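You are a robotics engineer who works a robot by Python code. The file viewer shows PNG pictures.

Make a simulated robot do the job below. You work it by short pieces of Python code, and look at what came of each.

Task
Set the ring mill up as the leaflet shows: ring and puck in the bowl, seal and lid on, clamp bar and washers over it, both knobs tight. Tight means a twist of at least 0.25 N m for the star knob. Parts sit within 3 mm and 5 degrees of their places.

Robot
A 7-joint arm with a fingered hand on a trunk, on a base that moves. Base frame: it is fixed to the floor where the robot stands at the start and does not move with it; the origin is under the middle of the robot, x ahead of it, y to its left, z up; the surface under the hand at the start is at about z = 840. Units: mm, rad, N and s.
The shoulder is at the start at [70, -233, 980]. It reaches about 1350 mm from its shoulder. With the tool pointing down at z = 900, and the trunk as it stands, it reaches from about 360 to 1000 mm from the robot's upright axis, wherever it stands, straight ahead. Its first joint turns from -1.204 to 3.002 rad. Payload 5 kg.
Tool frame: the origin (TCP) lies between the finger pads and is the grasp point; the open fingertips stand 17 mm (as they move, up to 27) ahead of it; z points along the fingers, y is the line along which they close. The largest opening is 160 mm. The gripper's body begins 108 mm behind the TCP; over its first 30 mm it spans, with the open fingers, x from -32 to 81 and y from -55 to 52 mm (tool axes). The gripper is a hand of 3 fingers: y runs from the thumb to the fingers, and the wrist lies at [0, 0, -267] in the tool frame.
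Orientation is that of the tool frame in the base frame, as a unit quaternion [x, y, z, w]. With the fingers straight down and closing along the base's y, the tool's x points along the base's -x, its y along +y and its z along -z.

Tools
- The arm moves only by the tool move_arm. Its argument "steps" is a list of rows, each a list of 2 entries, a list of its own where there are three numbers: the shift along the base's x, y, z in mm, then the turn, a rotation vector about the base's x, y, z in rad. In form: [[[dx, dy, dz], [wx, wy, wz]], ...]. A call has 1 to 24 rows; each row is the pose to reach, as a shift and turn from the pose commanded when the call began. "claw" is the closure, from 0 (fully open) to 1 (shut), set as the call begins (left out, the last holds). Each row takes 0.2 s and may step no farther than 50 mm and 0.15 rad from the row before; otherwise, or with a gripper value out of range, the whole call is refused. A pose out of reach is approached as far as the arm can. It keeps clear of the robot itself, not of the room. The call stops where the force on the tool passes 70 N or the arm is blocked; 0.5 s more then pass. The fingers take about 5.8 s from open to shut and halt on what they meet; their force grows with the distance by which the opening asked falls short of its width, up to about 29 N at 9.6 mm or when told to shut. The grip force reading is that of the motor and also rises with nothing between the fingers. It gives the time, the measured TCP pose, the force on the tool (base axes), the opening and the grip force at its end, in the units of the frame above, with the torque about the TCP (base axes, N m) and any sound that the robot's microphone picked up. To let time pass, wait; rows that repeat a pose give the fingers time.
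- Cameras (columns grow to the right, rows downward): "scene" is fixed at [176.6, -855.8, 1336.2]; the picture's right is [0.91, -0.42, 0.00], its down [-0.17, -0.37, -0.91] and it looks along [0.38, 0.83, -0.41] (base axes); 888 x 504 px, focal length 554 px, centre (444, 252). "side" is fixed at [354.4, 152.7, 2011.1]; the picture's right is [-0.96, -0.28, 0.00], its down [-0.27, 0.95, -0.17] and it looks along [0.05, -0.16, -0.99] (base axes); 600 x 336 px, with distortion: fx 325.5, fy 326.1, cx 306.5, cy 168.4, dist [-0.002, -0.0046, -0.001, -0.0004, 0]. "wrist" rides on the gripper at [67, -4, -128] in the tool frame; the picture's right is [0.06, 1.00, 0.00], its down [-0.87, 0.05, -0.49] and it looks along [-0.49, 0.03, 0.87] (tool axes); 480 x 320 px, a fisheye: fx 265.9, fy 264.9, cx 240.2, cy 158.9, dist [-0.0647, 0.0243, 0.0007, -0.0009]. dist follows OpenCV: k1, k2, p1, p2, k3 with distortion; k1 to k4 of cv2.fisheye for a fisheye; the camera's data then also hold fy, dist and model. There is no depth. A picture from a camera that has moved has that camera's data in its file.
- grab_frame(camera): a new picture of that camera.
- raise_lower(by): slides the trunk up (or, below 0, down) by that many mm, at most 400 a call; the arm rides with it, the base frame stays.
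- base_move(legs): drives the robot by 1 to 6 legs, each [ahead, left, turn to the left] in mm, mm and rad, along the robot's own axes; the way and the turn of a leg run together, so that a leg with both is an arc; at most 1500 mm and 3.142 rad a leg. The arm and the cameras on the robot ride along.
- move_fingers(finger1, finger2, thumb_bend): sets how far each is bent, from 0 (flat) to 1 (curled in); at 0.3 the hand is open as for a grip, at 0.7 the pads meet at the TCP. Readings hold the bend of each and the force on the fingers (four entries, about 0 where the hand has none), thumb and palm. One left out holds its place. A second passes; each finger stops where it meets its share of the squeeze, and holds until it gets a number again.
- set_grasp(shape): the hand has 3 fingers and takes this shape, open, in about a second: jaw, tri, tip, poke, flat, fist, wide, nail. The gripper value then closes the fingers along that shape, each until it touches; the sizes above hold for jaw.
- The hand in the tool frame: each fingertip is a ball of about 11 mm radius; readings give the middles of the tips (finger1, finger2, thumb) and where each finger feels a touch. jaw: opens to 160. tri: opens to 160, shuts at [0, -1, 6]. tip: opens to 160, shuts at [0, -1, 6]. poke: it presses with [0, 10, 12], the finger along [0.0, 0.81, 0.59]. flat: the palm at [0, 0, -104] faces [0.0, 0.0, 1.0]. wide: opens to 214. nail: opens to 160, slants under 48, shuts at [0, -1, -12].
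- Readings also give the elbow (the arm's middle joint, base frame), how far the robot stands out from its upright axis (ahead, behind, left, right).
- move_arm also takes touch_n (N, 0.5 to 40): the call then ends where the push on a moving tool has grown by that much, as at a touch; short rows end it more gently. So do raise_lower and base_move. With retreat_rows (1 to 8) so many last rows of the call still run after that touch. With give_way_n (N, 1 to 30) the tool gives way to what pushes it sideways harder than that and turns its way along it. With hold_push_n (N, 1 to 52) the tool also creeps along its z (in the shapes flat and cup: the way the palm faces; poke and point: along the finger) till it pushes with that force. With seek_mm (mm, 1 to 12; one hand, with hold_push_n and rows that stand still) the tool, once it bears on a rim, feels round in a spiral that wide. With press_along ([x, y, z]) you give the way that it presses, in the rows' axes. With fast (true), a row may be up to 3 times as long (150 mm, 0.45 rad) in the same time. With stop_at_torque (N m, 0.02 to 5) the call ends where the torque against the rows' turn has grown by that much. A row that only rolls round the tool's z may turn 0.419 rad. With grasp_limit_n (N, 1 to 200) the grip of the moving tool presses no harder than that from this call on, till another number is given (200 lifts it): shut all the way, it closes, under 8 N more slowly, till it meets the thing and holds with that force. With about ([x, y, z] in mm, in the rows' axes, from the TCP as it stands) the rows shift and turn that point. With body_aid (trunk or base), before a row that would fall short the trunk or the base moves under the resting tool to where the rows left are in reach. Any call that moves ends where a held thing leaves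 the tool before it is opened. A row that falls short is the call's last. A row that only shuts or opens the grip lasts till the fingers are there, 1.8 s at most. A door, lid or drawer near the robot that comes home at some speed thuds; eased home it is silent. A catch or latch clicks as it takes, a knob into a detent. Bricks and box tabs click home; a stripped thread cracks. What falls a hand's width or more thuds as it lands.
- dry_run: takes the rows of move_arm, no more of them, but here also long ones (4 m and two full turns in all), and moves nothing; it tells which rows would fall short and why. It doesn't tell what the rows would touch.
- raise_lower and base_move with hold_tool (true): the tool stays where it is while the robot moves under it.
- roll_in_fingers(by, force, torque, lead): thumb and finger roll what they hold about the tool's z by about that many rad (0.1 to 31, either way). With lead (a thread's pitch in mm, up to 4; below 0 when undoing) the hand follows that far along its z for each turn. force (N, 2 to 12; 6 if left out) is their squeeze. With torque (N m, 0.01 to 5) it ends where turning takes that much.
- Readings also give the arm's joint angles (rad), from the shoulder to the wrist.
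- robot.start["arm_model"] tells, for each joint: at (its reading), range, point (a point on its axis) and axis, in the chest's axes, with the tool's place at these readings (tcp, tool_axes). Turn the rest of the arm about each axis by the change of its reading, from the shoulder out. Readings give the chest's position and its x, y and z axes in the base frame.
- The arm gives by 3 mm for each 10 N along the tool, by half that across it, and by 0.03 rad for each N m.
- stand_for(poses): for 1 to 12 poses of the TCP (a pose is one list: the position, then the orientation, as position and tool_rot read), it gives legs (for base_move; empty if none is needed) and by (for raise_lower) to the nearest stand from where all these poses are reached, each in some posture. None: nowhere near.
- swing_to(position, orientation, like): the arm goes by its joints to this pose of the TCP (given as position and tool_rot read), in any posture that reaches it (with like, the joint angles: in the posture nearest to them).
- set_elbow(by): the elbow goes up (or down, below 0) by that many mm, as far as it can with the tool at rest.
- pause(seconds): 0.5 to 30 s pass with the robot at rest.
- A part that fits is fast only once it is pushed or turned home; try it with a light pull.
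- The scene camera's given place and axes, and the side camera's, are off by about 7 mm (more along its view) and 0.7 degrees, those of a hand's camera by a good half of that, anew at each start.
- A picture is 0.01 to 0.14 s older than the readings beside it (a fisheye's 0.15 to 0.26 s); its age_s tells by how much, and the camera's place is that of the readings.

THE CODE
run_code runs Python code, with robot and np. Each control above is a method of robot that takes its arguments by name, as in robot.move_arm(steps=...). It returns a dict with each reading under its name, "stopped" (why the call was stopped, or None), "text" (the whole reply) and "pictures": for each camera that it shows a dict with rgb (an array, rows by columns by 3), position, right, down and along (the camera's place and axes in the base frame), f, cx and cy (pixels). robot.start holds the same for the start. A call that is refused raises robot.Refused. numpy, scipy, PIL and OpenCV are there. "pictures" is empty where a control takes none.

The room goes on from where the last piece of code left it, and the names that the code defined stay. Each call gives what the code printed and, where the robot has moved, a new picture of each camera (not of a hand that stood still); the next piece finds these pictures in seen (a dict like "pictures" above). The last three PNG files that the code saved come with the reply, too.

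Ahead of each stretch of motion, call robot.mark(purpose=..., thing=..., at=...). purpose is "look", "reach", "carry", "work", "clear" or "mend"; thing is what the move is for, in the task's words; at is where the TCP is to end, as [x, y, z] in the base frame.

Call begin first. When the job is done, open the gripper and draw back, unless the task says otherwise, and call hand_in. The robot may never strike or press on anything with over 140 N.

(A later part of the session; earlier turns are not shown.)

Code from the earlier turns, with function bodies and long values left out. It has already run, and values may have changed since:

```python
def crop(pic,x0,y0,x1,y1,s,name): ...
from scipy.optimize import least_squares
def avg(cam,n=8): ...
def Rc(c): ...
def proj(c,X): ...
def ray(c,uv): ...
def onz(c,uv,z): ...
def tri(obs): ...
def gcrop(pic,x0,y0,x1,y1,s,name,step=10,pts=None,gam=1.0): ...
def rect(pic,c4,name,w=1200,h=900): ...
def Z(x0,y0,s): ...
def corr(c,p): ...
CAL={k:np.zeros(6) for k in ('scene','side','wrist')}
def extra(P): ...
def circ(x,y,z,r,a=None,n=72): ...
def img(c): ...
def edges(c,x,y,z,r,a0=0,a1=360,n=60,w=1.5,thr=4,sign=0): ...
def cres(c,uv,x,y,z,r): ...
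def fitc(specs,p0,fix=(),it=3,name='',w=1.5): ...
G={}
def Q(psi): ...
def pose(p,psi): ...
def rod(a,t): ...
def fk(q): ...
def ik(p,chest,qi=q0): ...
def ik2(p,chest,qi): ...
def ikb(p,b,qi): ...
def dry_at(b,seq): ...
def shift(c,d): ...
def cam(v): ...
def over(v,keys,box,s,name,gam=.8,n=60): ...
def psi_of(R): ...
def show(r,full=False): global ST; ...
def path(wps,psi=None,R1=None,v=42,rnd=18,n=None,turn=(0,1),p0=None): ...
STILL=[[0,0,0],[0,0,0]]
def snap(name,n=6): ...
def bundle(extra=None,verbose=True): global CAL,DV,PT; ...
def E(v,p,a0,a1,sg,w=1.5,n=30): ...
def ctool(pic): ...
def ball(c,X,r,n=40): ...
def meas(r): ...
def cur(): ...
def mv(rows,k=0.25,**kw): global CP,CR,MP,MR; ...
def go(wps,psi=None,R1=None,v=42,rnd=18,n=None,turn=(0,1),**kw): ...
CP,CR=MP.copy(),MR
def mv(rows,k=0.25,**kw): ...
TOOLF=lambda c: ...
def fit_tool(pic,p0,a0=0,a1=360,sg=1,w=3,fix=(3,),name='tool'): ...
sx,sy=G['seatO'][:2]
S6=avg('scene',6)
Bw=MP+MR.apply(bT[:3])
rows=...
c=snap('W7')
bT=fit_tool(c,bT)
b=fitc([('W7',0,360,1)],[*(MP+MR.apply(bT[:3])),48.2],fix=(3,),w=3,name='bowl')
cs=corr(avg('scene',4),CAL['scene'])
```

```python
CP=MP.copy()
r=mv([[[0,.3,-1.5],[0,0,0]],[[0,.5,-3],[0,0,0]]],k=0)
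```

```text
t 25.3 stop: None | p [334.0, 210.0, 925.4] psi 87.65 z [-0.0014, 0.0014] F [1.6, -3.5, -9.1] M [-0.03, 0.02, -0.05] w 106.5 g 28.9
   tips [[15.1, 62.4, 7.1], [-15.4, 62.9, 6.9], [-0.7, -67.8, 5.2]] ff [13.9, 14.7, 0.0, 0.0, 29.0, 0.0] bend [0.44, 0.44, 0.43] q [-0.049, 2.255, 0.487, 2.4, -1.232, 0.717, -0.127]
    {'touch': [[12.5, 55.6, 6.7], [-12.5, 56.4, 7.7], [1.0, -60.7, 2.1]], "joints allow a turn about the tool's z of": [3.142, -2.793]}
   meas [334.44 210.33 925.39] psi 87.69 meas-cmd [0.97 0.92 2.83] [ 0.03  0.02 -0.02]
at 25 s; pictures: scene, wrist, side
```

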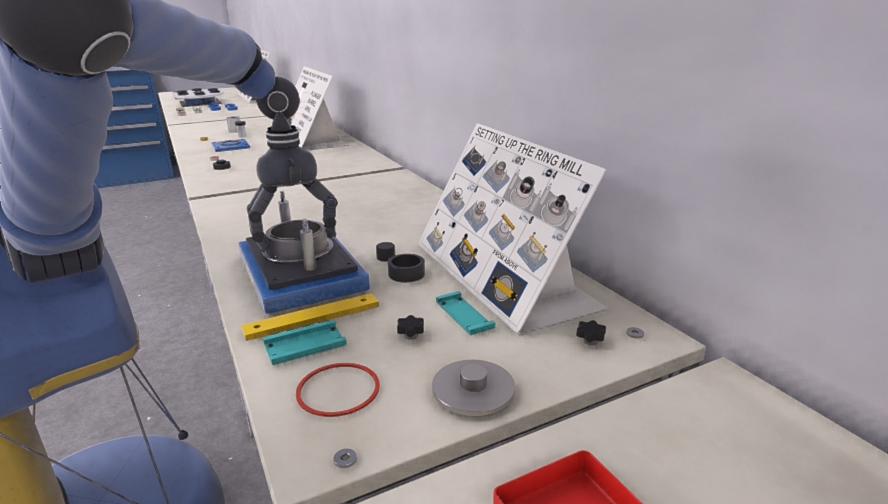

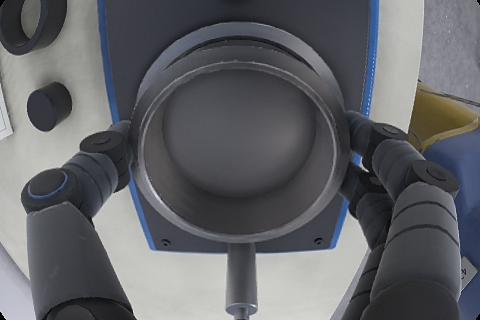

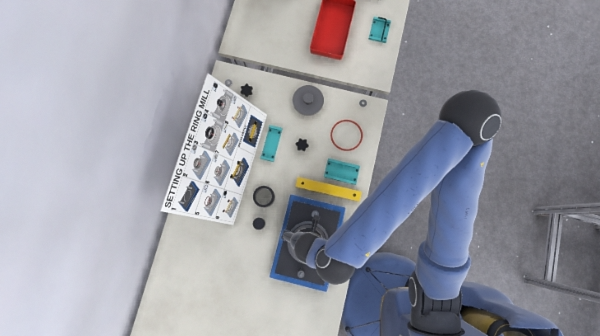

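```python
robot.mark(purpose="clear",thing="bowl",at=[334,210,975])
r=mv([STILL],claw=1-130/160,k=.5)
c=snap('W8')
b=fitc([('W8',0,360,1)],b,fix=(3,),w=3,name='bowl'); s=fitc([('W8',-140,-40,-1)],G['seatO'],fix=(2,3),w=4,name='seat')
assert r['width']>122 and r['grasp_force']<2
rx,ry=PT['ring'][:2]
robot.mark(purpose="reach",thing="ring",at=[rx,ry,875])
r=go([[CP[0],CP[1],985],[440,190,985],[rx,ry,960],[rx,ry,925]],psi=60,v=36,rnd=16,turn=(.45,.9))
```

```text
t 27.6 stop: None | p [333.6, 209.0, 925.1] psi 87.57 z [0.0001, 0.0028] F [-0.2, -0.1, 0.2] M [0.01, 0.0, -0.02] w 130.6 g 0.1
   tips [[15.0, 74.7, 7.3], [-14.7, 75.3, 6.9], [0.1, -77.2, 5.4]] ff [0.1, 0.0, 0.1, 0.0, 0.1, 0.0] bend [0.38, 0.38, 0.38] q [-0.047, 2.253, 0.483, 2.398, -1.234, 0.717, -0.133]
    {'mean force': [0.07, -0.27, -2.15], "joints allow a turn about the tool's z of": [3.142, -2.793]}
   meas [333.53 208.91 925.41] psi 87.65 meas-cmd [ 0.06 -0.51  2.85] [ 0.08 -0.04 -0.06]
bowl [334.16 209.85 940.29  48.2 ] n [59] med 0.12
seat [333.98 210.47 898.76  69.82] n [60] med 0.19
t 30.2 stop: None | p [525.3, 104.1, 923.5] psi 60.00 z [-0.0045, -0.0003] F [-0.8, 0.0, 0.2] M [0.01, 0.01, 0.0] w 130.7 g 0.1
   tips [[15.0, 74.7, 7.3], [-14.7, 75.3, 6.9], [0.1, -77.2, 5.4]] ff [0.0, 0.0, 0.1, 0.0, 0.0, 0.0] bend [0.38, 0.38, 0.38] q [-0.222, 2.339, 0.265, 1.939, -1.227, 0.67, -0.115]
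    {"joints allow a turn about the tool's z of": [3.142, -2.967]}
   meas [525.35 103.52 924.4 ] psi 60.03 meas-cmd [-0.44 -1.83 -0.6 ] [-0.03  0.28  0.03]
at 30 s; pictures: scene, wrist, side
```

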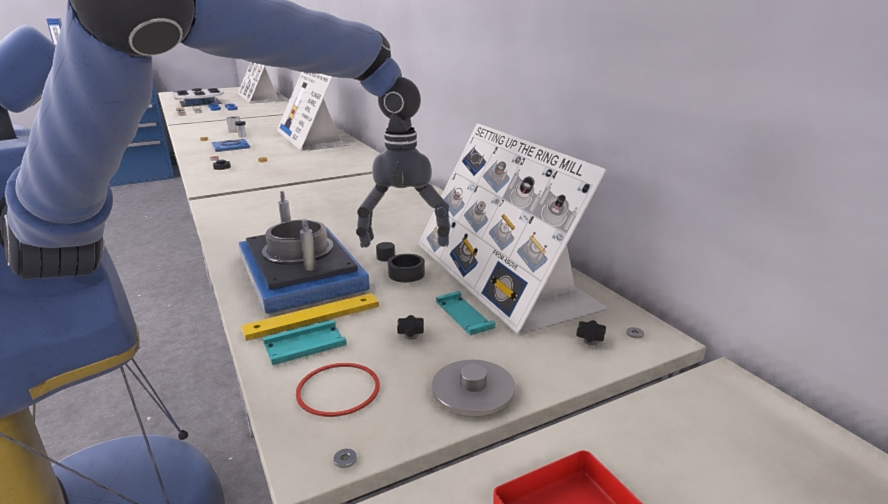

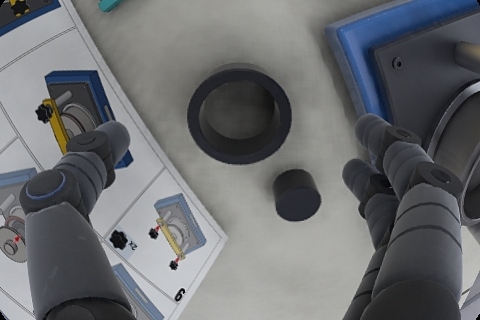

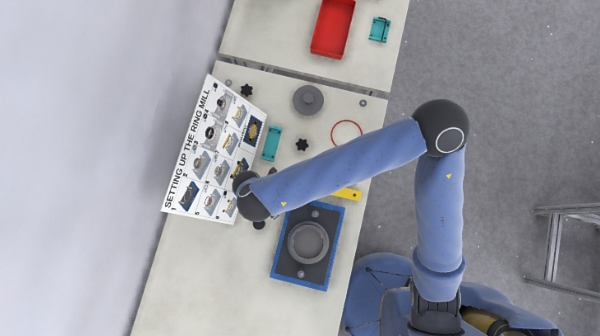

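```python
c=snap('W9')
for k,n in (('ringO','ring'),('ringI','ring'),('puck','puck')): G[k]=np.r_[PT[n],G[k][3]]
a=fitc([('W9',-10,140,1)],G['ringO'],fix=(2,3),w=4,name='ringO')
i_=fitc([('W9',170,320,-1)],G['ringI'],fix=(2,3),w=4,name='ringI')
p_=fitc([('W9',10,150,1)],G['puck'],fix=(2,),w=4,name='puck')
gcrop(c,170,0,420,250,5,'a.png',gam=.55,pts=np.vstack([proj(c,[PT[n] for n in PT]),proj(c,circ(*G['ringO'])),proj(c,circ(*G['ringI'])),proj(c,circ(*G['puck']))]),step=0);
print(G['ringO'],G['puck'],PT['tabc'],PT['washNear'],PT['barA'],PT['pl1'])
```

```text
ringO [526.97 105.09 872.16  37.47] n [60] med 0.23
ringI [526.44 104.39 872.16  28.97] n [42] med 0.34
puck [515.11 199.35 871.63  20.77] n [60] med 0.11
[525.79 105.35 872.16  37.47] [513.9  199.61 871.63  21.  ] [ 863.84 -344.18  840.81] [ 277.11 -332.94  845.85] [409.4   20.05 854.02] [421.6   91.23 890.49]
at 30 s; pictures: a.png
```

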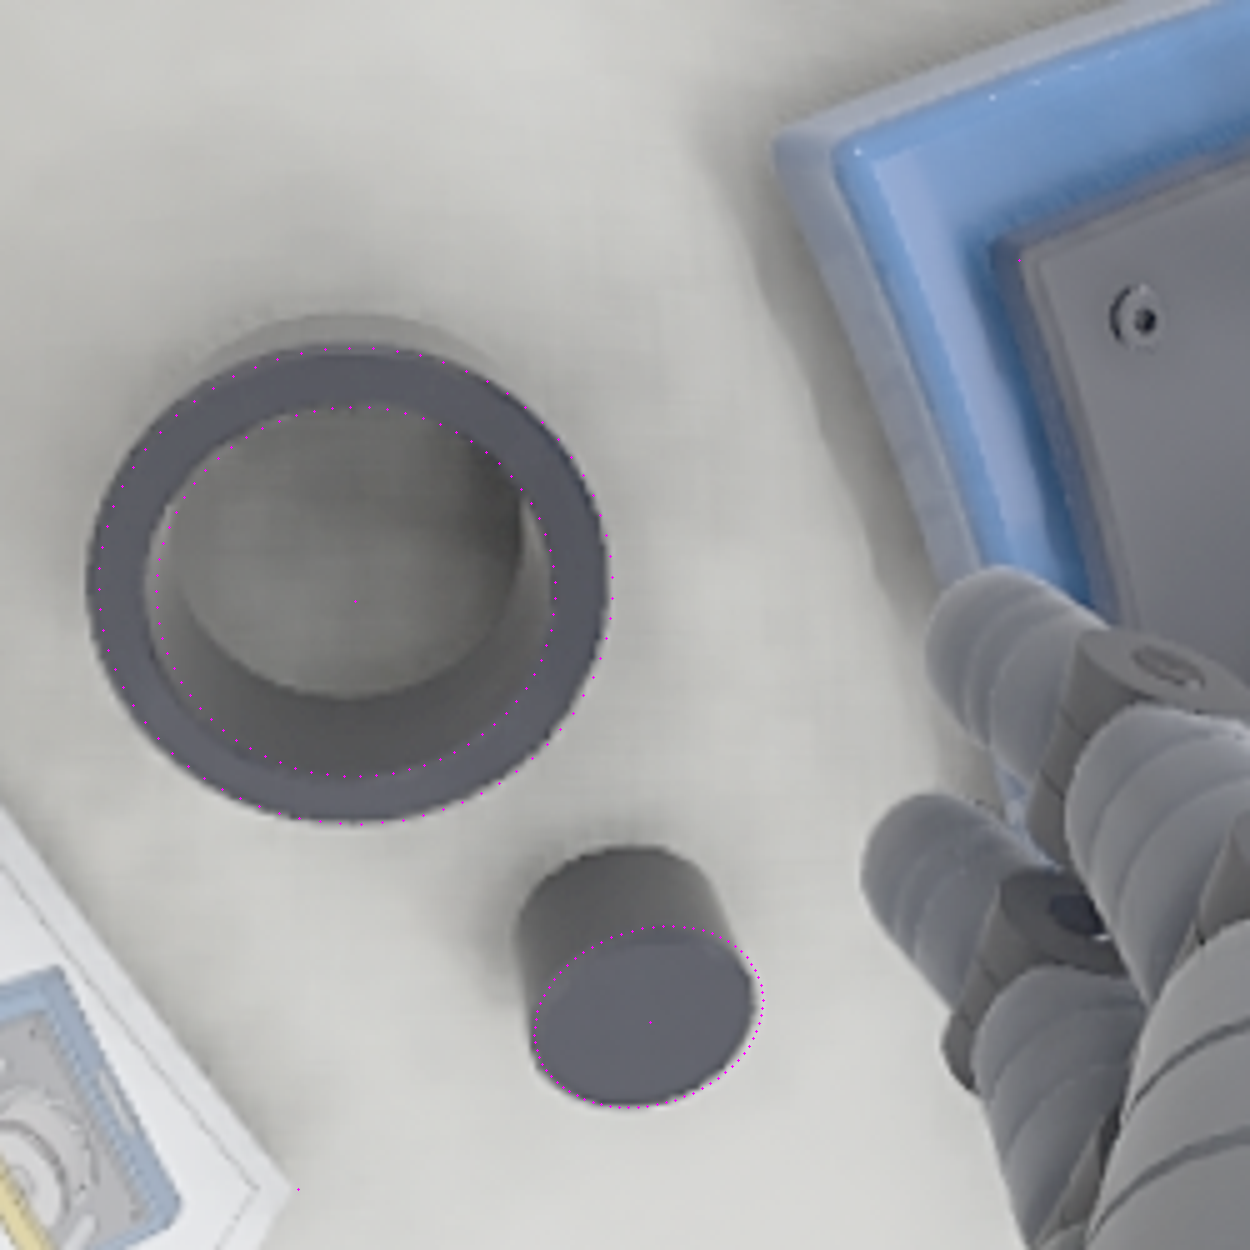

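```python
r=go([[525.6,105.6,872.5]],psi=60,v=11,claw=1-88/160)
assert abs(r['contact_force'][2])<2
r=mv([STILL],claw=1,grasp_limit_n=16,k=.1)
c=snap('W10')
rT=fit_tool(c,[0,-1,0,37.7],a0=80,a1=280,w=6)
cs=corr(avg('scene',4),CAL['scene']); gcrop(cs,350,200,460,295,9,'b.png',gam=.6,step=0);
```

```text
t 32.0 stop: None | p [526.9, 107.3, 870.6] psi 60.00 z [-0.0045, -0.0003] F [0.0, 0.2, 0.4] M [0.01, -0.03, -0.01] w 88.0 g 0.0
   tips [[14.9, 54.3, 6.4], [-15.6, 54.2, 5.7], [0.1, -55.9, 4.8]] ff [0.0, 0.0, 0.0, 0.1, 0.0, 0.0] bend [0.48, 0.48, 0.48] q [-0.272, 2.299, 0.26, 1.983, -1.175, 0.59, -0.065]
    {"joints allow a turn about the tool's z of": [3.142, -2.967]}
   meas [527.1  107.24 870.65] psi 60.10 meas-cmd [ 1.5   1.64 -1.85] [-0.06  0.22  0.1 ]
t 33.7 stop: None | p [527.0, 107.3, 870.3] psi 60.26 z [-0.0082, 0.0022] F [1.3, -0.6, -0.3] M [-0.01, 0.06, -0.01] w 67.0 g 15.7
   tips [[14.6, 44.4, 5.5], [-15.1, 42.5, 5.5], [0.2, -46.2, 4.1]] ff [7.2, 7.7, 0.0, 0.0, 15.4, 0.0] bend [0.53, 0.54, 0.53] q [-0.272, 2.299, 0.26, 1.981, -1.175, 0.59, -0.065]
    {'mean force': [0.45, -0.02, -0.14], 'touch': [[12.4, 36.2, 6.5], [-13.0, 35.3, 7.1], [0.9, -38.0, 4.5]], "joints allow a turn about the tool's z of": [3.142, -2.967]}
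   meas [527.19 107.21 870.4 ] psi 60.25 meas-cmd [ 1.22  1.21 -1.64] [0.03 0.29 0.23]
tool [ 1.87  1.2  -1.42 37.7 ] n [54] med 0.12
at 34 s; pictures: scene, wrist, side, b.png
```

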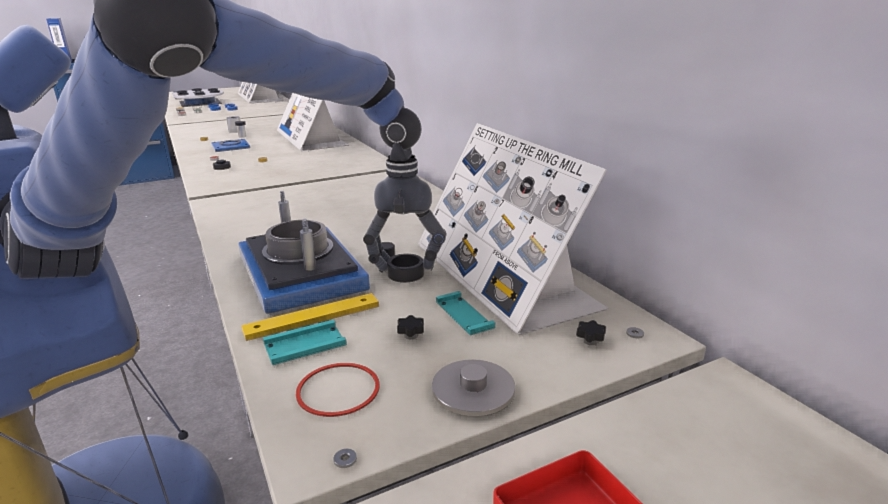

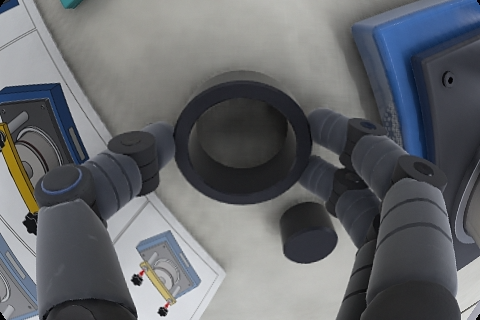

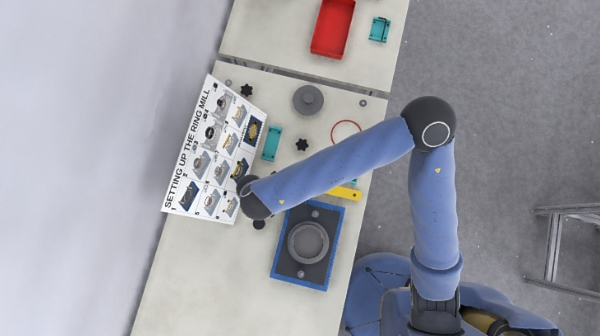

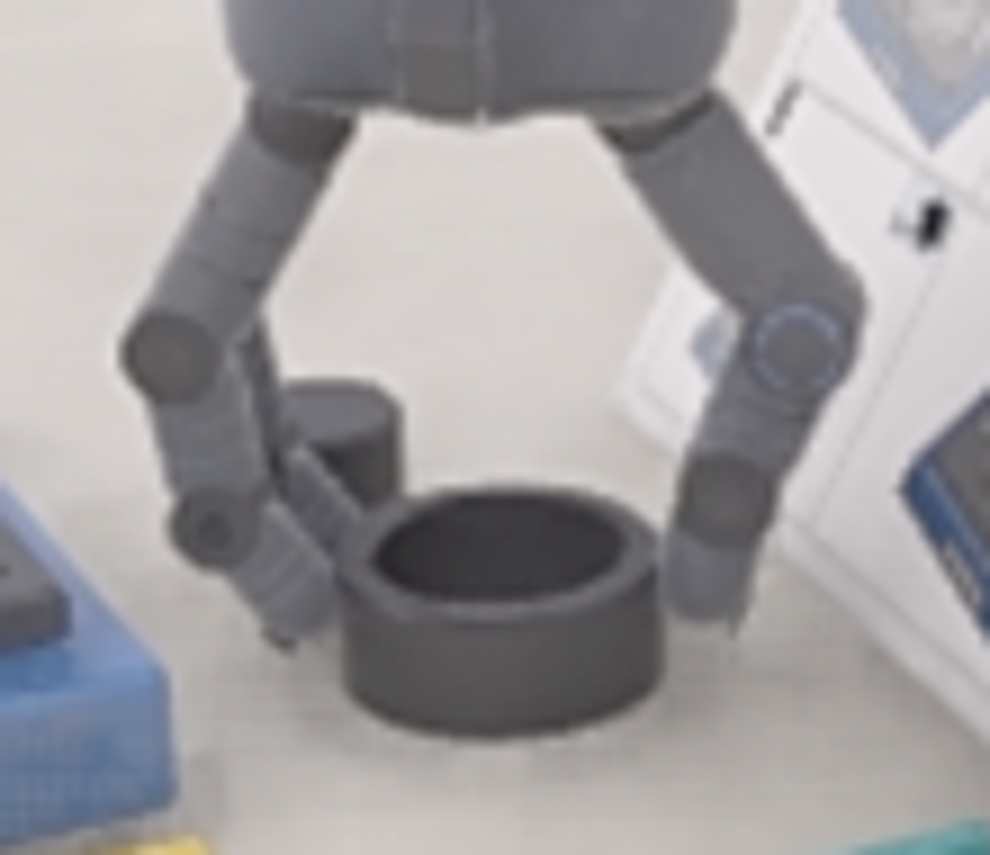

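```python
BOWL=np.array([334.0,210.1,940.3])
tg=BOWL[:2]-Q(60).apply([1.5,.6,0])[:2]
robot.mark(purpose="carry",thing="ring",at=[*tg,960])
r=go([[CP[0],CP[1],940],[440,180,992],[*tg,992],[*tg,974]],psi=60,v=30,rnd=16)
c=snap('W11'); rT=fit_tool(c,rT,a0=80,a1=280,w=4)
Rw=MP+MR.apply(rT[:3])
a=fitc([('W11',-30,150,1)],[*Rw,37.7],fix=(3,),w=4,name='ring')
gcrop(c,130,20,350,250,5,'a.png',gam=.55,pts=np.vstack([proj(c,circ(*a)),proj(c,circ(*BOWL,48.2)),proj(c,circ(*G['seatO']))]),step=0);
s=fitc([('W11',-160,-70,-1)],G['seatO'],fix=(2,3),w=4,name='seat')
```

```text
t 36.6 stop: None | p [336.3, 211.0, 971.8] psi 60.10 z [-0.0025, -0.0037] F [-0.8, 0.5, -5.1] M [0.01, 0.01, -0.03] w 67.0 g 16.1
   tips [[14.6, 44.4, 5.5], [-15.1, 42.5, 5.5], [0.2, -46.2, 4.1]] ff [7.2, 7.7, 0.1, 0.0, 14.7, 0.0] bend [0.53, 0.54, 0.53] q [0.003, 2.314, 0.483, 2.337, -1.253, 0.813, 0.297]
    {'touch': [[12.0, 35.6, 6.3], [-13.2, 35.8, 5.9], [1.0, -37.0, 5.0]], "joints allow a turn about the tool's z of": [2.618, -3.316]}
   meas [336.19 211.22 972.27] psi 60.16 meas-cmd [ 0.92  0.12 -1.73] [-0.14  0.14  0.16]
tool [ 2.29  0.97 -1.09 37.7 ] n [52] med 0.2
ring [334.15 209.99 973.59  37.7 ] n [55] med 0.19
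seat [331.97 212.35 898.76  69.82] n [60] med 0.2
at 37 s; pictures: scene, wrist, side, a.png
```

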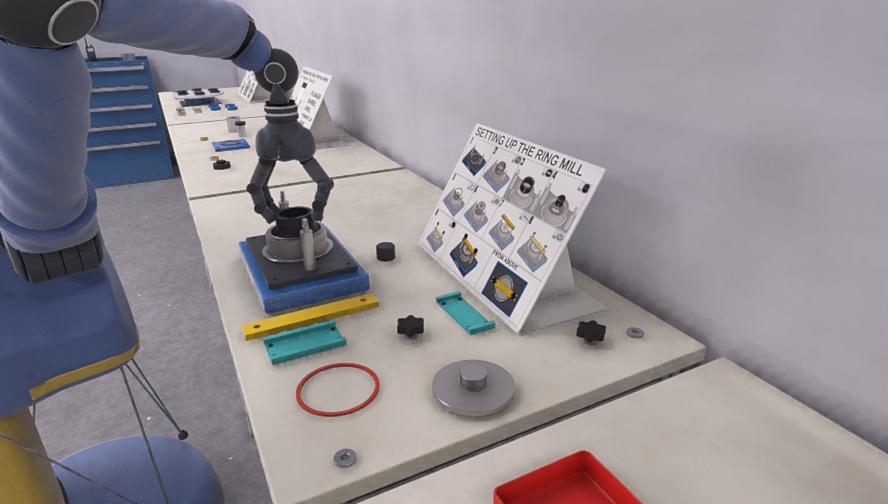

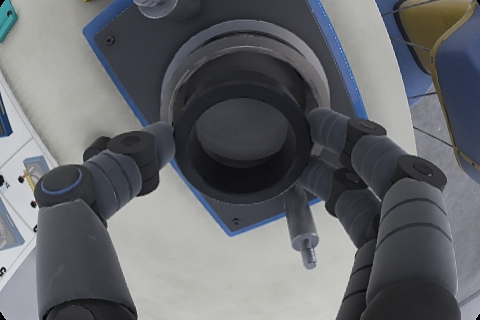

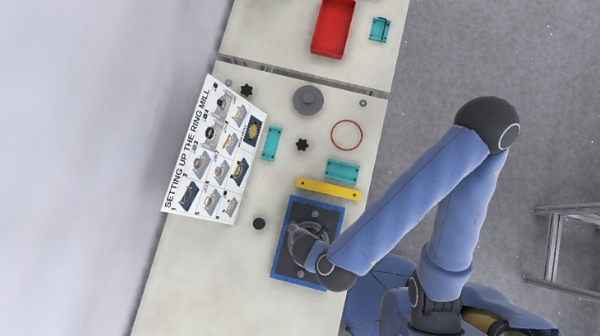

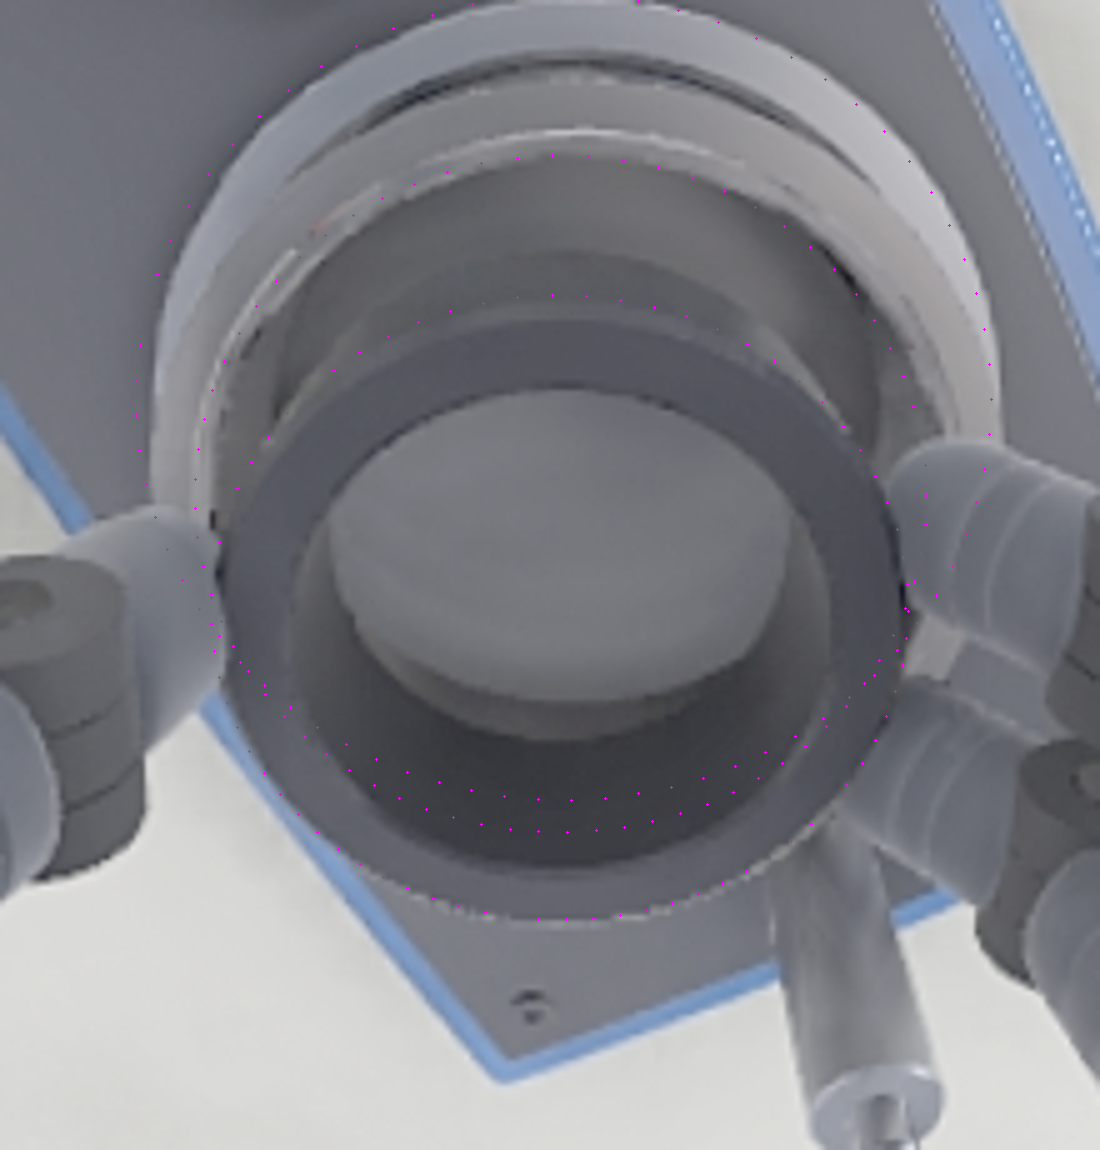

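```python
def fitm(c,p0,rings,fixz=False,ws=(4,2.5,1.5,1.5),name='',freer=()):
    # rings: (dz,r,a0,a1,sign); c camera or list of cameras per ring
    p=np.r_[np.array(p0[:3],float),[r_[1] for r_ in rings]]
    free=[0,1]+([] if fixz else [2])+[3+i for i in freer]
    cs=c if isinstance(c,list) else [c]*len(rings)
    for w in ws:
        Es=[edges(cc,p[0],p[1],p[2]+g[0],p[3+i],a0=g[2],a1=g[3],sign=g[4],w=w,n=max(12,int((g[3]-g[2])/4)),thr=2.5) for i,(g,cc) in enumerate(zip(rings,cs))]
        def f(x):
            q=p.copy(); q[free]=x
            return np.concatenate([cres(cc,e,q[0],q[1],q[2]+g[0],q[3+i]) for i,(g,e,cc) in enumerate(zip(rings,Es,cs))])
        s_=least_squares(f,p[free],loss='cauchy',f_scale=.4 if w<2 else 1); p[free]=s_.x
    print(name,p,'n',[len(e) for e in Es],'med %.2f'%np.median(abs(s_.fun))); return p
def drawm(c,p,rings,n=50): return np.vstack([proj(c,circ(p[0],p[1],p[2]+g[0],p[3+i],a=np.radians(np.linspace(g[2],g[3],n)))) for i,g in enumerate(rings)])
RG=[(0,29.2,0,360,0),(-.5,37.7,-30,150,1)]
a=fitm(c,[334.5,211,972],RG,name='ring',freer=(0,))
BG=[(0,48.2,160,320,1),(-41.5,69.8,165,320,-1)]
b=fitm(c,[333,211,940.3],BG,name='bowl',fixz=True)
b2=fitm(c,[333,211,940.3],BG,name='bowl')
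gcrop(c,130,20,350,280,4.5,'a.png',gam=.55,pts=np.vstack([drawm(c,a,RG),drawm(c,b,BG),proj(c,[PT['postL'],PT['studL'],PT['pl4']])]),step=0);
cs=corr(avg('scene',4),CAL['scene'])
a2=fitm(cs,a,[(0,29.2,0,360,1)],name='ring scene',fixz=True,ws=(2,1.5,1))
gcrop(cs,250,180,345,275,10,'b.png',gam=.6,step=0,pts=np.vstack([proj(cs,circ(*a2)),proj(cs,circ(*BOWL[:2],936.5,58.5))]));
```

```text
ring [334.76 211.48 972.31  29.29  37.7 ] n [83, 41] med 0.20
bowl [332.26 211.78 940.3   48.2   69.8 ] n [27, 33] med 0.34
bowl [331.75 211.94 936.52  48.2   69.8 ] n [30, 38] med 0.20
ring scene [335.67 216.53 972.31  29.2 ] n [73] med 0.20
at 37 s; pictures: a.png, b.png
```

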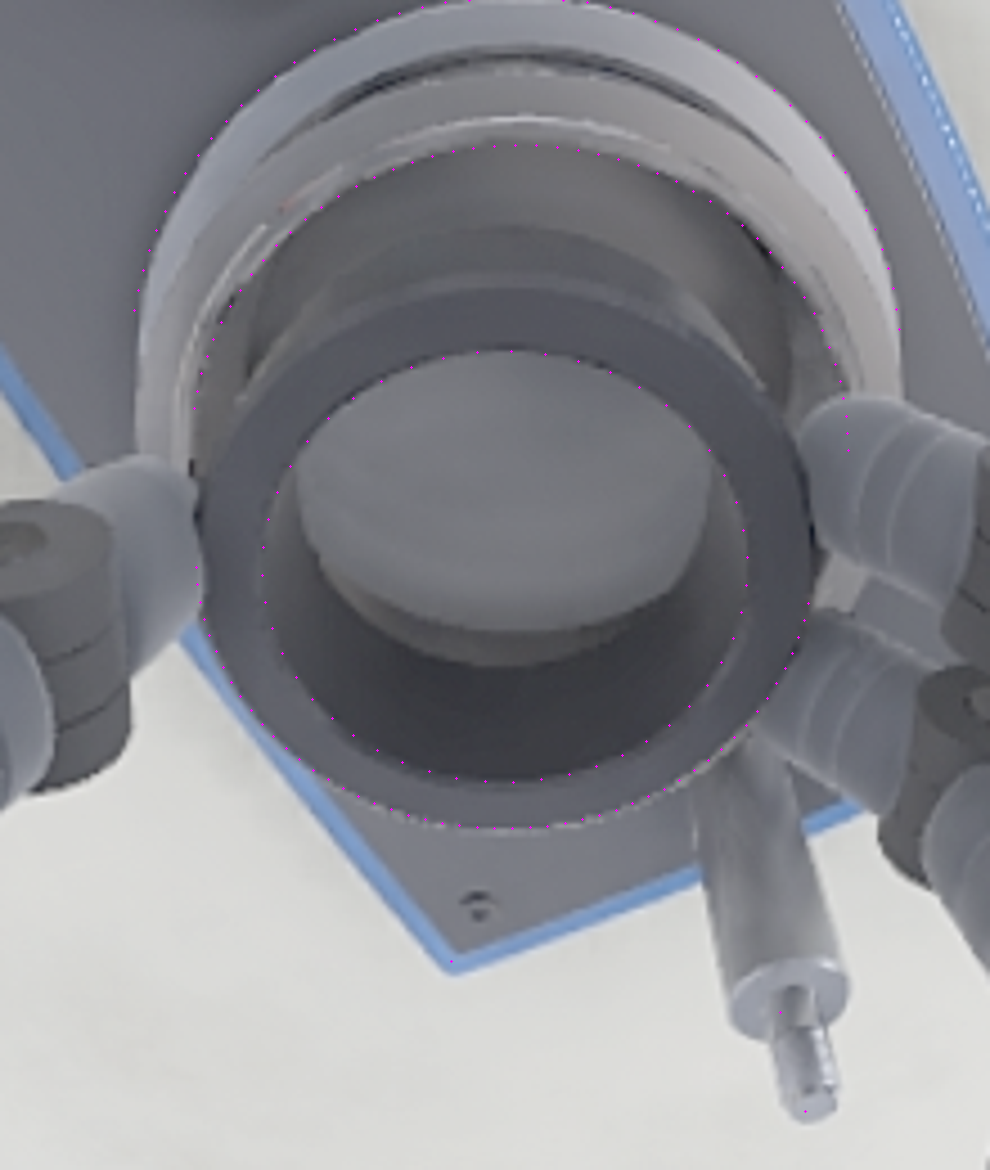

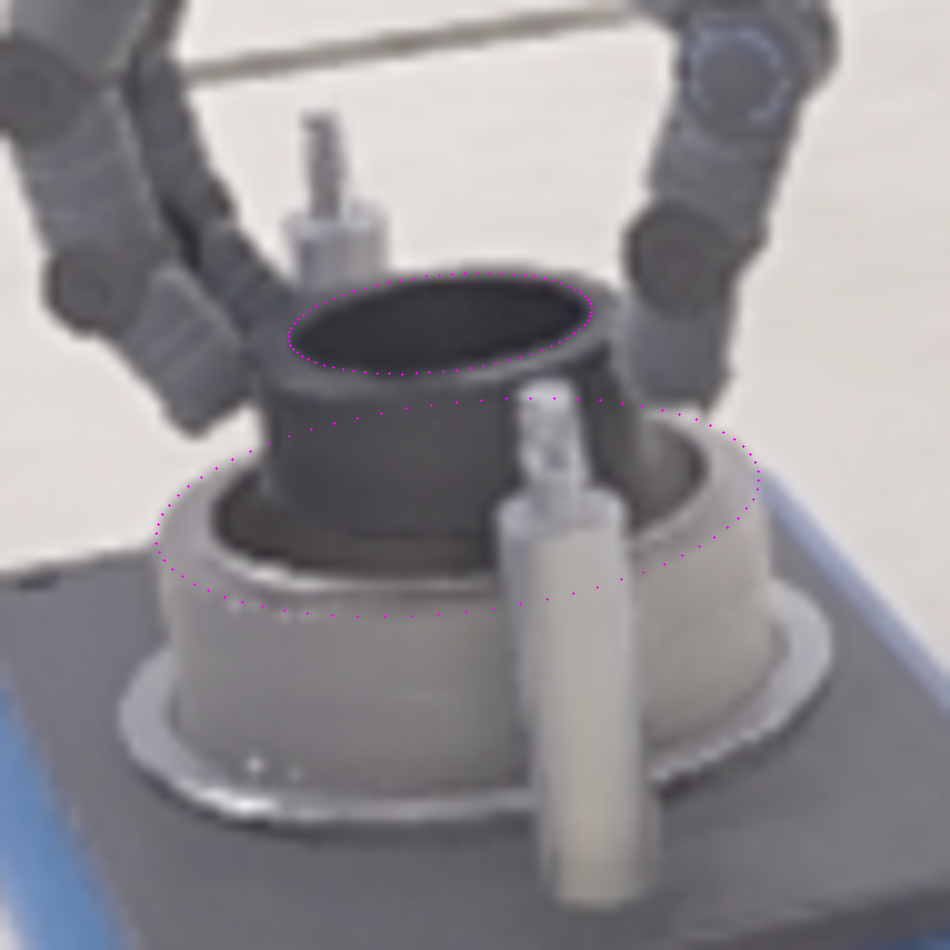

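```python
rows=[[[-1.2,.2,-3],[0,0,0]]]+[[[-2.0,.3,-z],[0,0,0]] for z in (6,8.5,10.5,12,13,14,15,16,17,18,19,20)]
r=mv(rows,touch_n=1.8); CP=MP.copy()
c=snap('W12')
a=fitm(c,[*(a[:2]+[-2,.3]),MP[2]],RG,name='ring',freer=(0,))
b=fitm(c,[333,211,940.3],BG,name='bowl',fixz=True); b2=fitm(c,[333,211,940.3],BG,name='bowl')
gcrop(c,120,10,360,280,4,'a.png',gam=.55,pts=np.vstack([drawm(c,a,RG),drawm(c,b,BG),proj(c,[PT['postL'],PT['studL'],PT['pl4']])]),step=0);
cs=corr(avg('scene',4),CAL['scene'])
gcrop(cs,250,180,345,275,10,'b.png',gam=.6,step=0);
```

```text
t 39.5 stop: stopped in row 12: the force on the tool changed by as much as was asked; the commanded pose now lies on the row's line, as far along as the tool got | p [332.0, 211.9, 955.6] psi 60.16 z [-0.0089, -0.0005] F [-0.1, 0.2, -2.5] M [0.02, 0.05, -0.02] w 67.0 g 15.8
   tips [[14.6, 44.4, 5.5], [-15.1, 42.5, 5.5], [0.2, -46.2, 4.1]] ff [8.8, 7.5, 0.0, 0.1, 14.9, 0.0] bend [0.53, 0.54, 0.53] q [-0.009, 2.299, 0.478, 2.363, -1.236, 0.789, 0.321]
    {'touch': [[13.3, 37.6, 8.7], [-11.9, 36.2, 5.6], [0.9, -38.4, 5.1]], "joints allow a turn about the tool's z of": [2.618, -3.316], 'stopped in row 12': "the force on the tool changed by as much as was asked; the commanded pose now lies on the row's line, as far along as the tool got"}
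   meas [332.14 212.45 955.5 ] psi 60.14 meas-cmd [-1.36  1.02  1.93] [0.01 0.38 0.1 ]
   TEXT: ['touch: [[13.3, 37.6, 8.7], [-11.9, 36.2, 5.6], [0.9, -38.4, 5.1]]', "joints allow a turn about the tool's z of: [2.618, -3.316]", "stopped in row 12: the force on the tool changed by as much as was asked; the commanded pose now lies on the row's line, as far along as the tool got"]
ring [330.93 213.28 954.64  29.34  37.7 ] n [73, 43] med 0.23
bowl [332.74 211.16 940.3   48.2   69.8 ] n [34, 12] med 0.39
bowl [333.29 211.43 936.48  48.2   69.8 ] n [23, 34] med 0.48
at 40 s; pictures: scene, wrist, side, a.png, b.png
```

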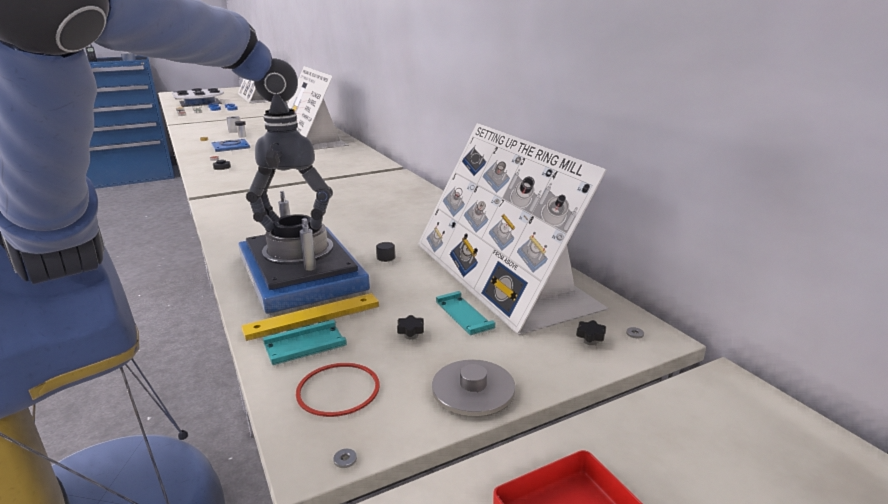

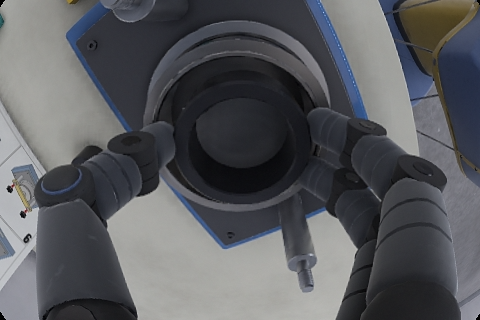

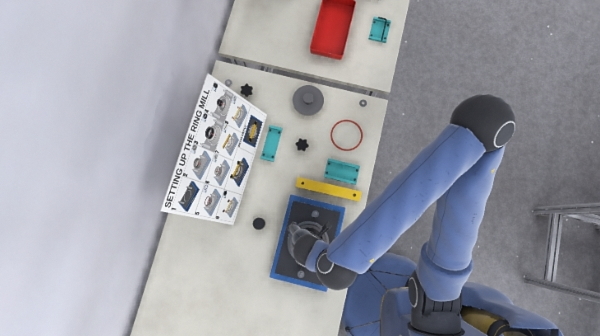

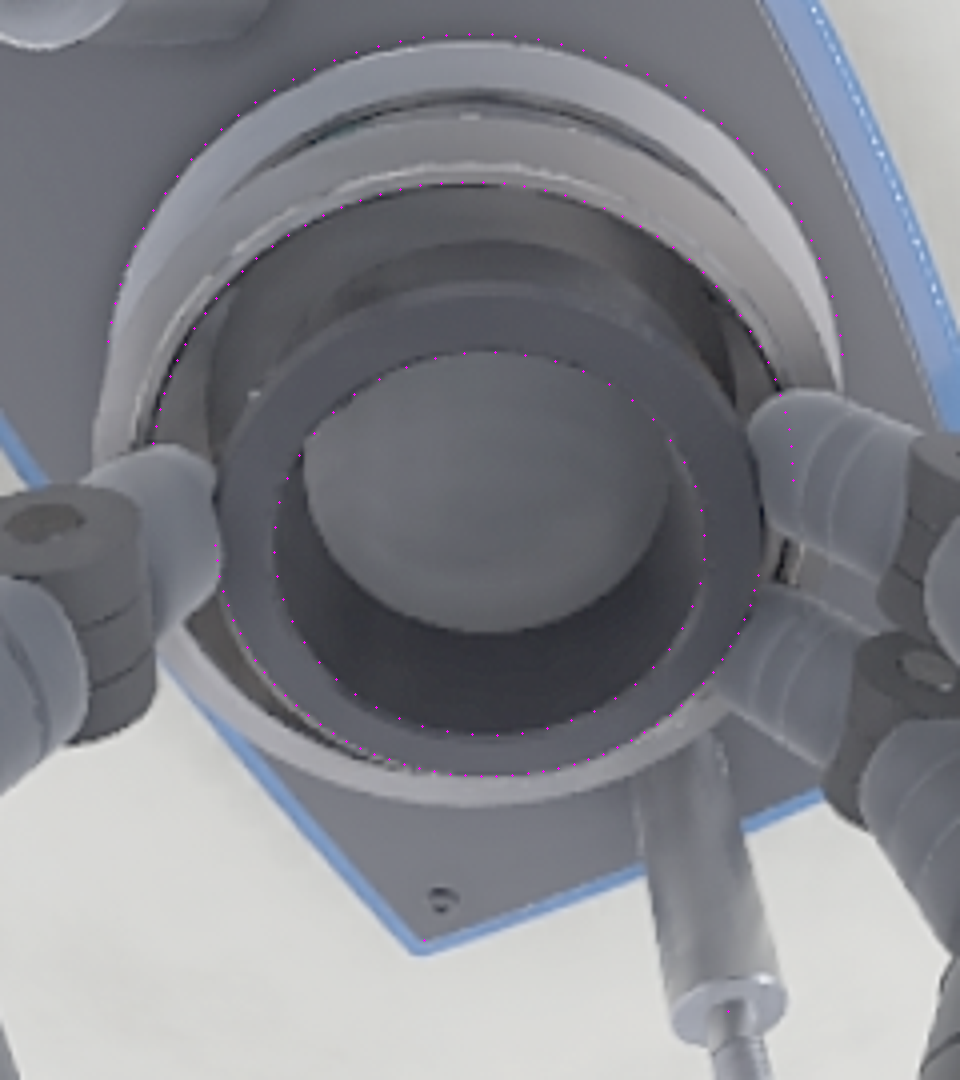

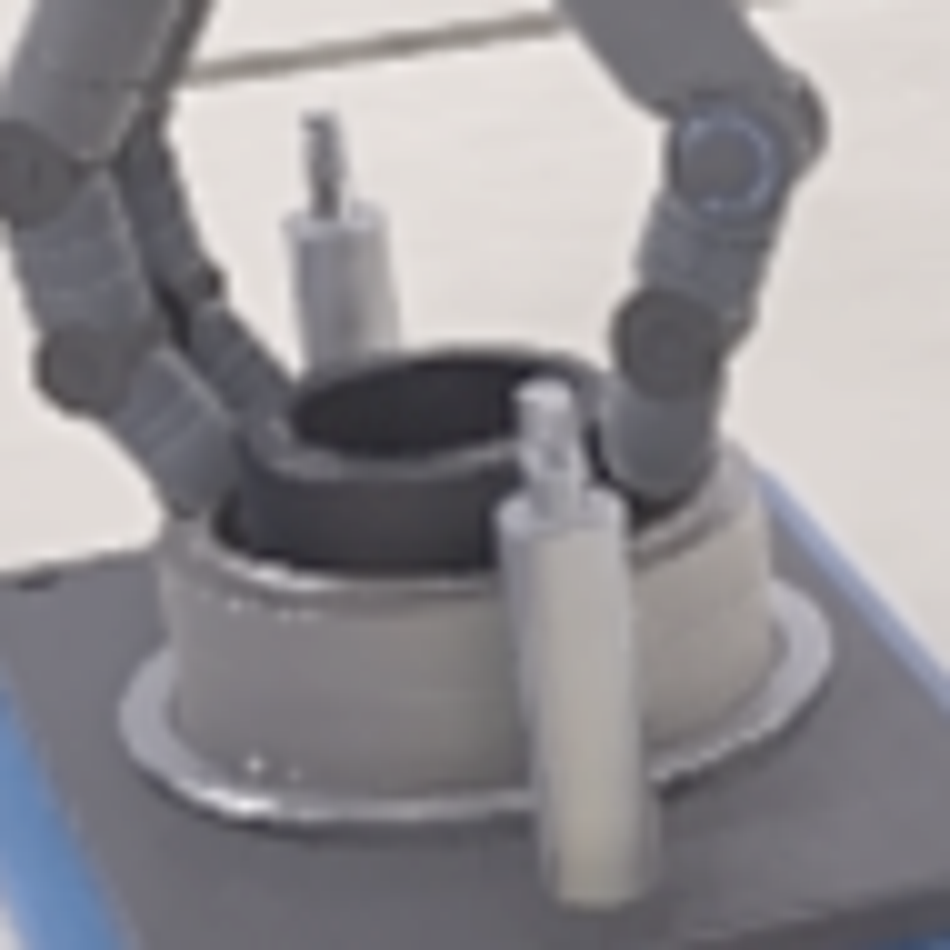

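```python
BG=[(0,48.2,160,320,1),(-3.5,58.5,10,100,-1),(-41.5,69.8,165,320,-1)]
b=fitm(c,[333,211,939],BG,name='bowl'); b1=fitm(c,[333,211,939],BG[:2],name='bowl only')
d=(b[:2]+b1[:2])/2-a[:2]; print(d)
d=np.clip(d,-2.5,2.5)*.8
r=mv([[[d[0]*.3,d[1]*.3,1.5],[0,0,0]],[[d[0],d[1],1.8],[0,0,0]]],k=.7)
c=snap('W13')
a=fitm(c,[*(a[:2]+d),MP[2]],RG,name='ring',freer=(0,))
b=fitm(c,[333,211,939],BG,name='bowl'); b1=fitm(c,[333,211,939],BG[:2],name='bowl only')
gcrop(c,120,10,360,280,4,'a.png',gam=.55,pts=np.vstack([drawm(c,a,RG),drawm(c,b,BG)]),step=0);
```

```text
bowl [333.01 210.74 942.06  48.2   58.5   69.8 ] n [34, 22, 8] med 0.25
bowl only [332.87 210.78 942.21  48.2   58.5 ] n [37, 22] med 0.19
[ 2.01 -2.52]
t 40.1 stop: None | p [333.7, 210.5, 958.3] psi 60.26 z [-0.0072, 0.0004] F [0.2, -0.7, -4.3] M [-0.01, 0.02, -0.03] w 67.0 g 16.0
   tips [[14.6, 44.4, 5.5], [-15.1, 42.5, 5.5], [0.2, -46.2, 4.1]] ff [7.3, 7.6, 0.0, 0.0, 14.8, 0.1] bend [0.53, 0.54, 0.53] q [-0.005, 2.3, 0.476, 2.358, -1.239, 0.789, 0.314]
    {'touch': [[11.7, 36.3, 5.8], [-12.8, 36.5, 6.2], [0.8, -37.4, 4.3]], "joints allow a turn about the tool's z of": [2.618, -3.316]}
   meas [334.01 209.9  957.66] psi 60.21 meas-cmd [ 0.26 -0.55  0.36] [-0.02 -0.07  0.07]
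ring [333.   209.54 956.28  29.33  37.7 ] n [75, 41] med 0.22
bowl [335.35 208.93 940.57  48.2   58.5   69.8 ] n [1, 22, 38] med 0.14
bowl only [334.68 207.45 942.51  48.2   58.5 ] n [37, 21] med 0.20
at 40 s; pictures: scene, wrist, side, a.png
```

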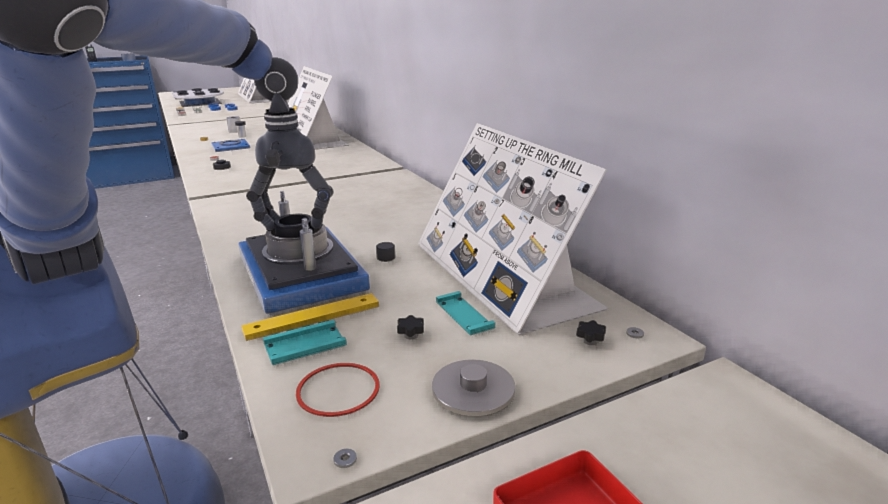

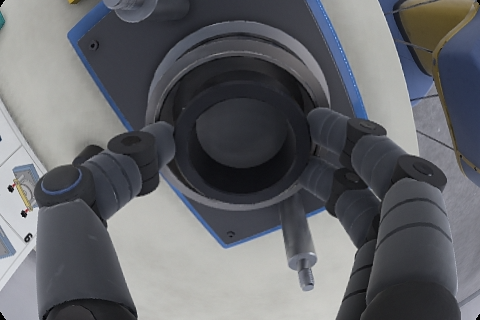

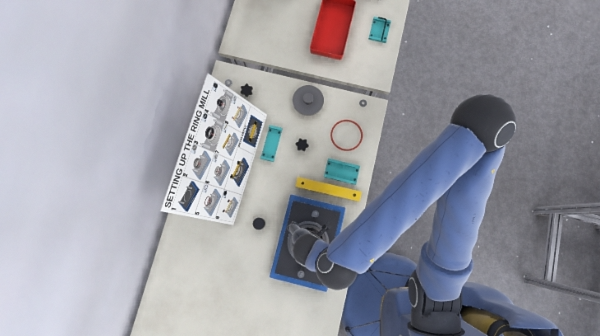

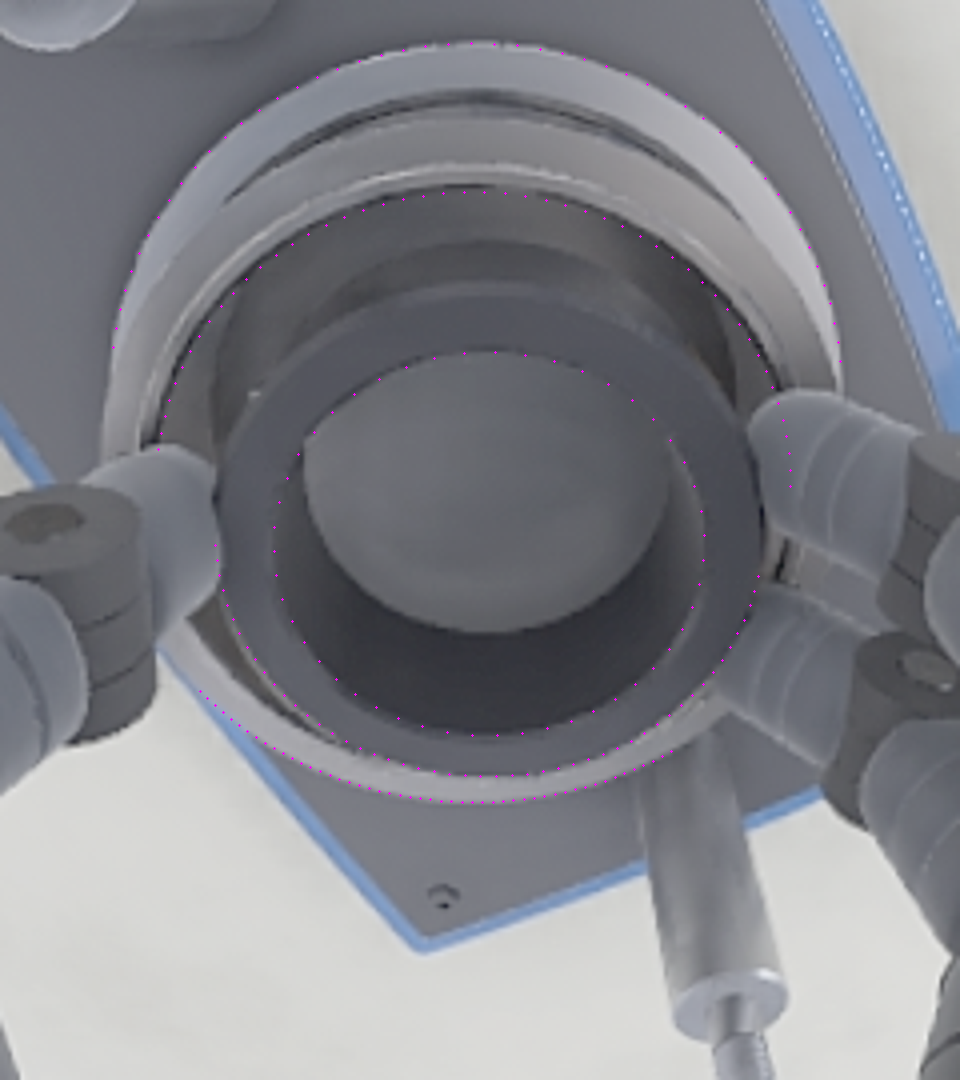

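```python
d=np.array([1.6,-1.5])
r=mv([[[d[0],d[1],0],[0,0,0]]],k=.4)
c=snap('W14')
a=fitm(c,[*(MP[:2]+[-1,0]),MP[2]],RG,name='ring',freer=(0,))
ab=fitm(c,a[:3]-[0,0,30.5],[(0,29.2,-10,130,-1),(0,37.7,205,275,1)],name='ring bottom',fixz=True,ws=(3,2,1.5))
b1=fitm(c,[334,209,941],BG[:2],name='bowl only'); s=fitm(c,[334,209,b1[2]-1.5],BG[2:],name='seat',fixz=True)
gcrop(c,120,10,360,280,4,'a.png',gam=.55,pts=np.vstack([drawm(c,a,RG),drawm(c,b1,BG[:2]),proj(c,circ(*ab[:4]))]),step=0);
```

```text
t 40.7 stop: None | p [336.1, 208.6, 957.2] psi 60.26 z [-0.0072, 0.0004] F [0.1, 0.0, -4.5] M [0.0, -0.02, 0.0] w 67.0 g 16.5
   tips [[14.6, 44.4, 5.5], [-15.1, 42.5, 5.5], [0.2, -46.2, 4.1]] ff [7.4, 7.6, 0.0, 0.1, 14.8, 0.0] bend [0.53, 0.54, 0.53] q [-0.007, 2.3, 0.473, 2.354, -1.241, 0.787, 0.309]
    {'touch': [[12.0, 36.4, 6.0], [-12.8, 36.3, 6.4], [1.7, -39.1, 5.5]], "joints allow a turn about the tool's z of": [2.618, -3.316]}
   meas [336.24 209.08 957.14] psi 60.21 meas-cmd [ 0.71  0.52 -0.42] [-0.04 -0.03  0.02]
ring [335.05 209.64 956.61  29.26  37.7 ] n [75, 42] med 0.21
ring bottom [335.5  209.99 926.11  29.2   37.7 ] n [35, 5] med 0.21
bowl only [333.8  209.52 941.21  48.2   58.5 ] n [36, 22] med 0.15
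seat [334.35 210.97 939.71  69.8 ] n [38] med 0.20
at 41 s; pictures: scene, wrist, side, a.png
```

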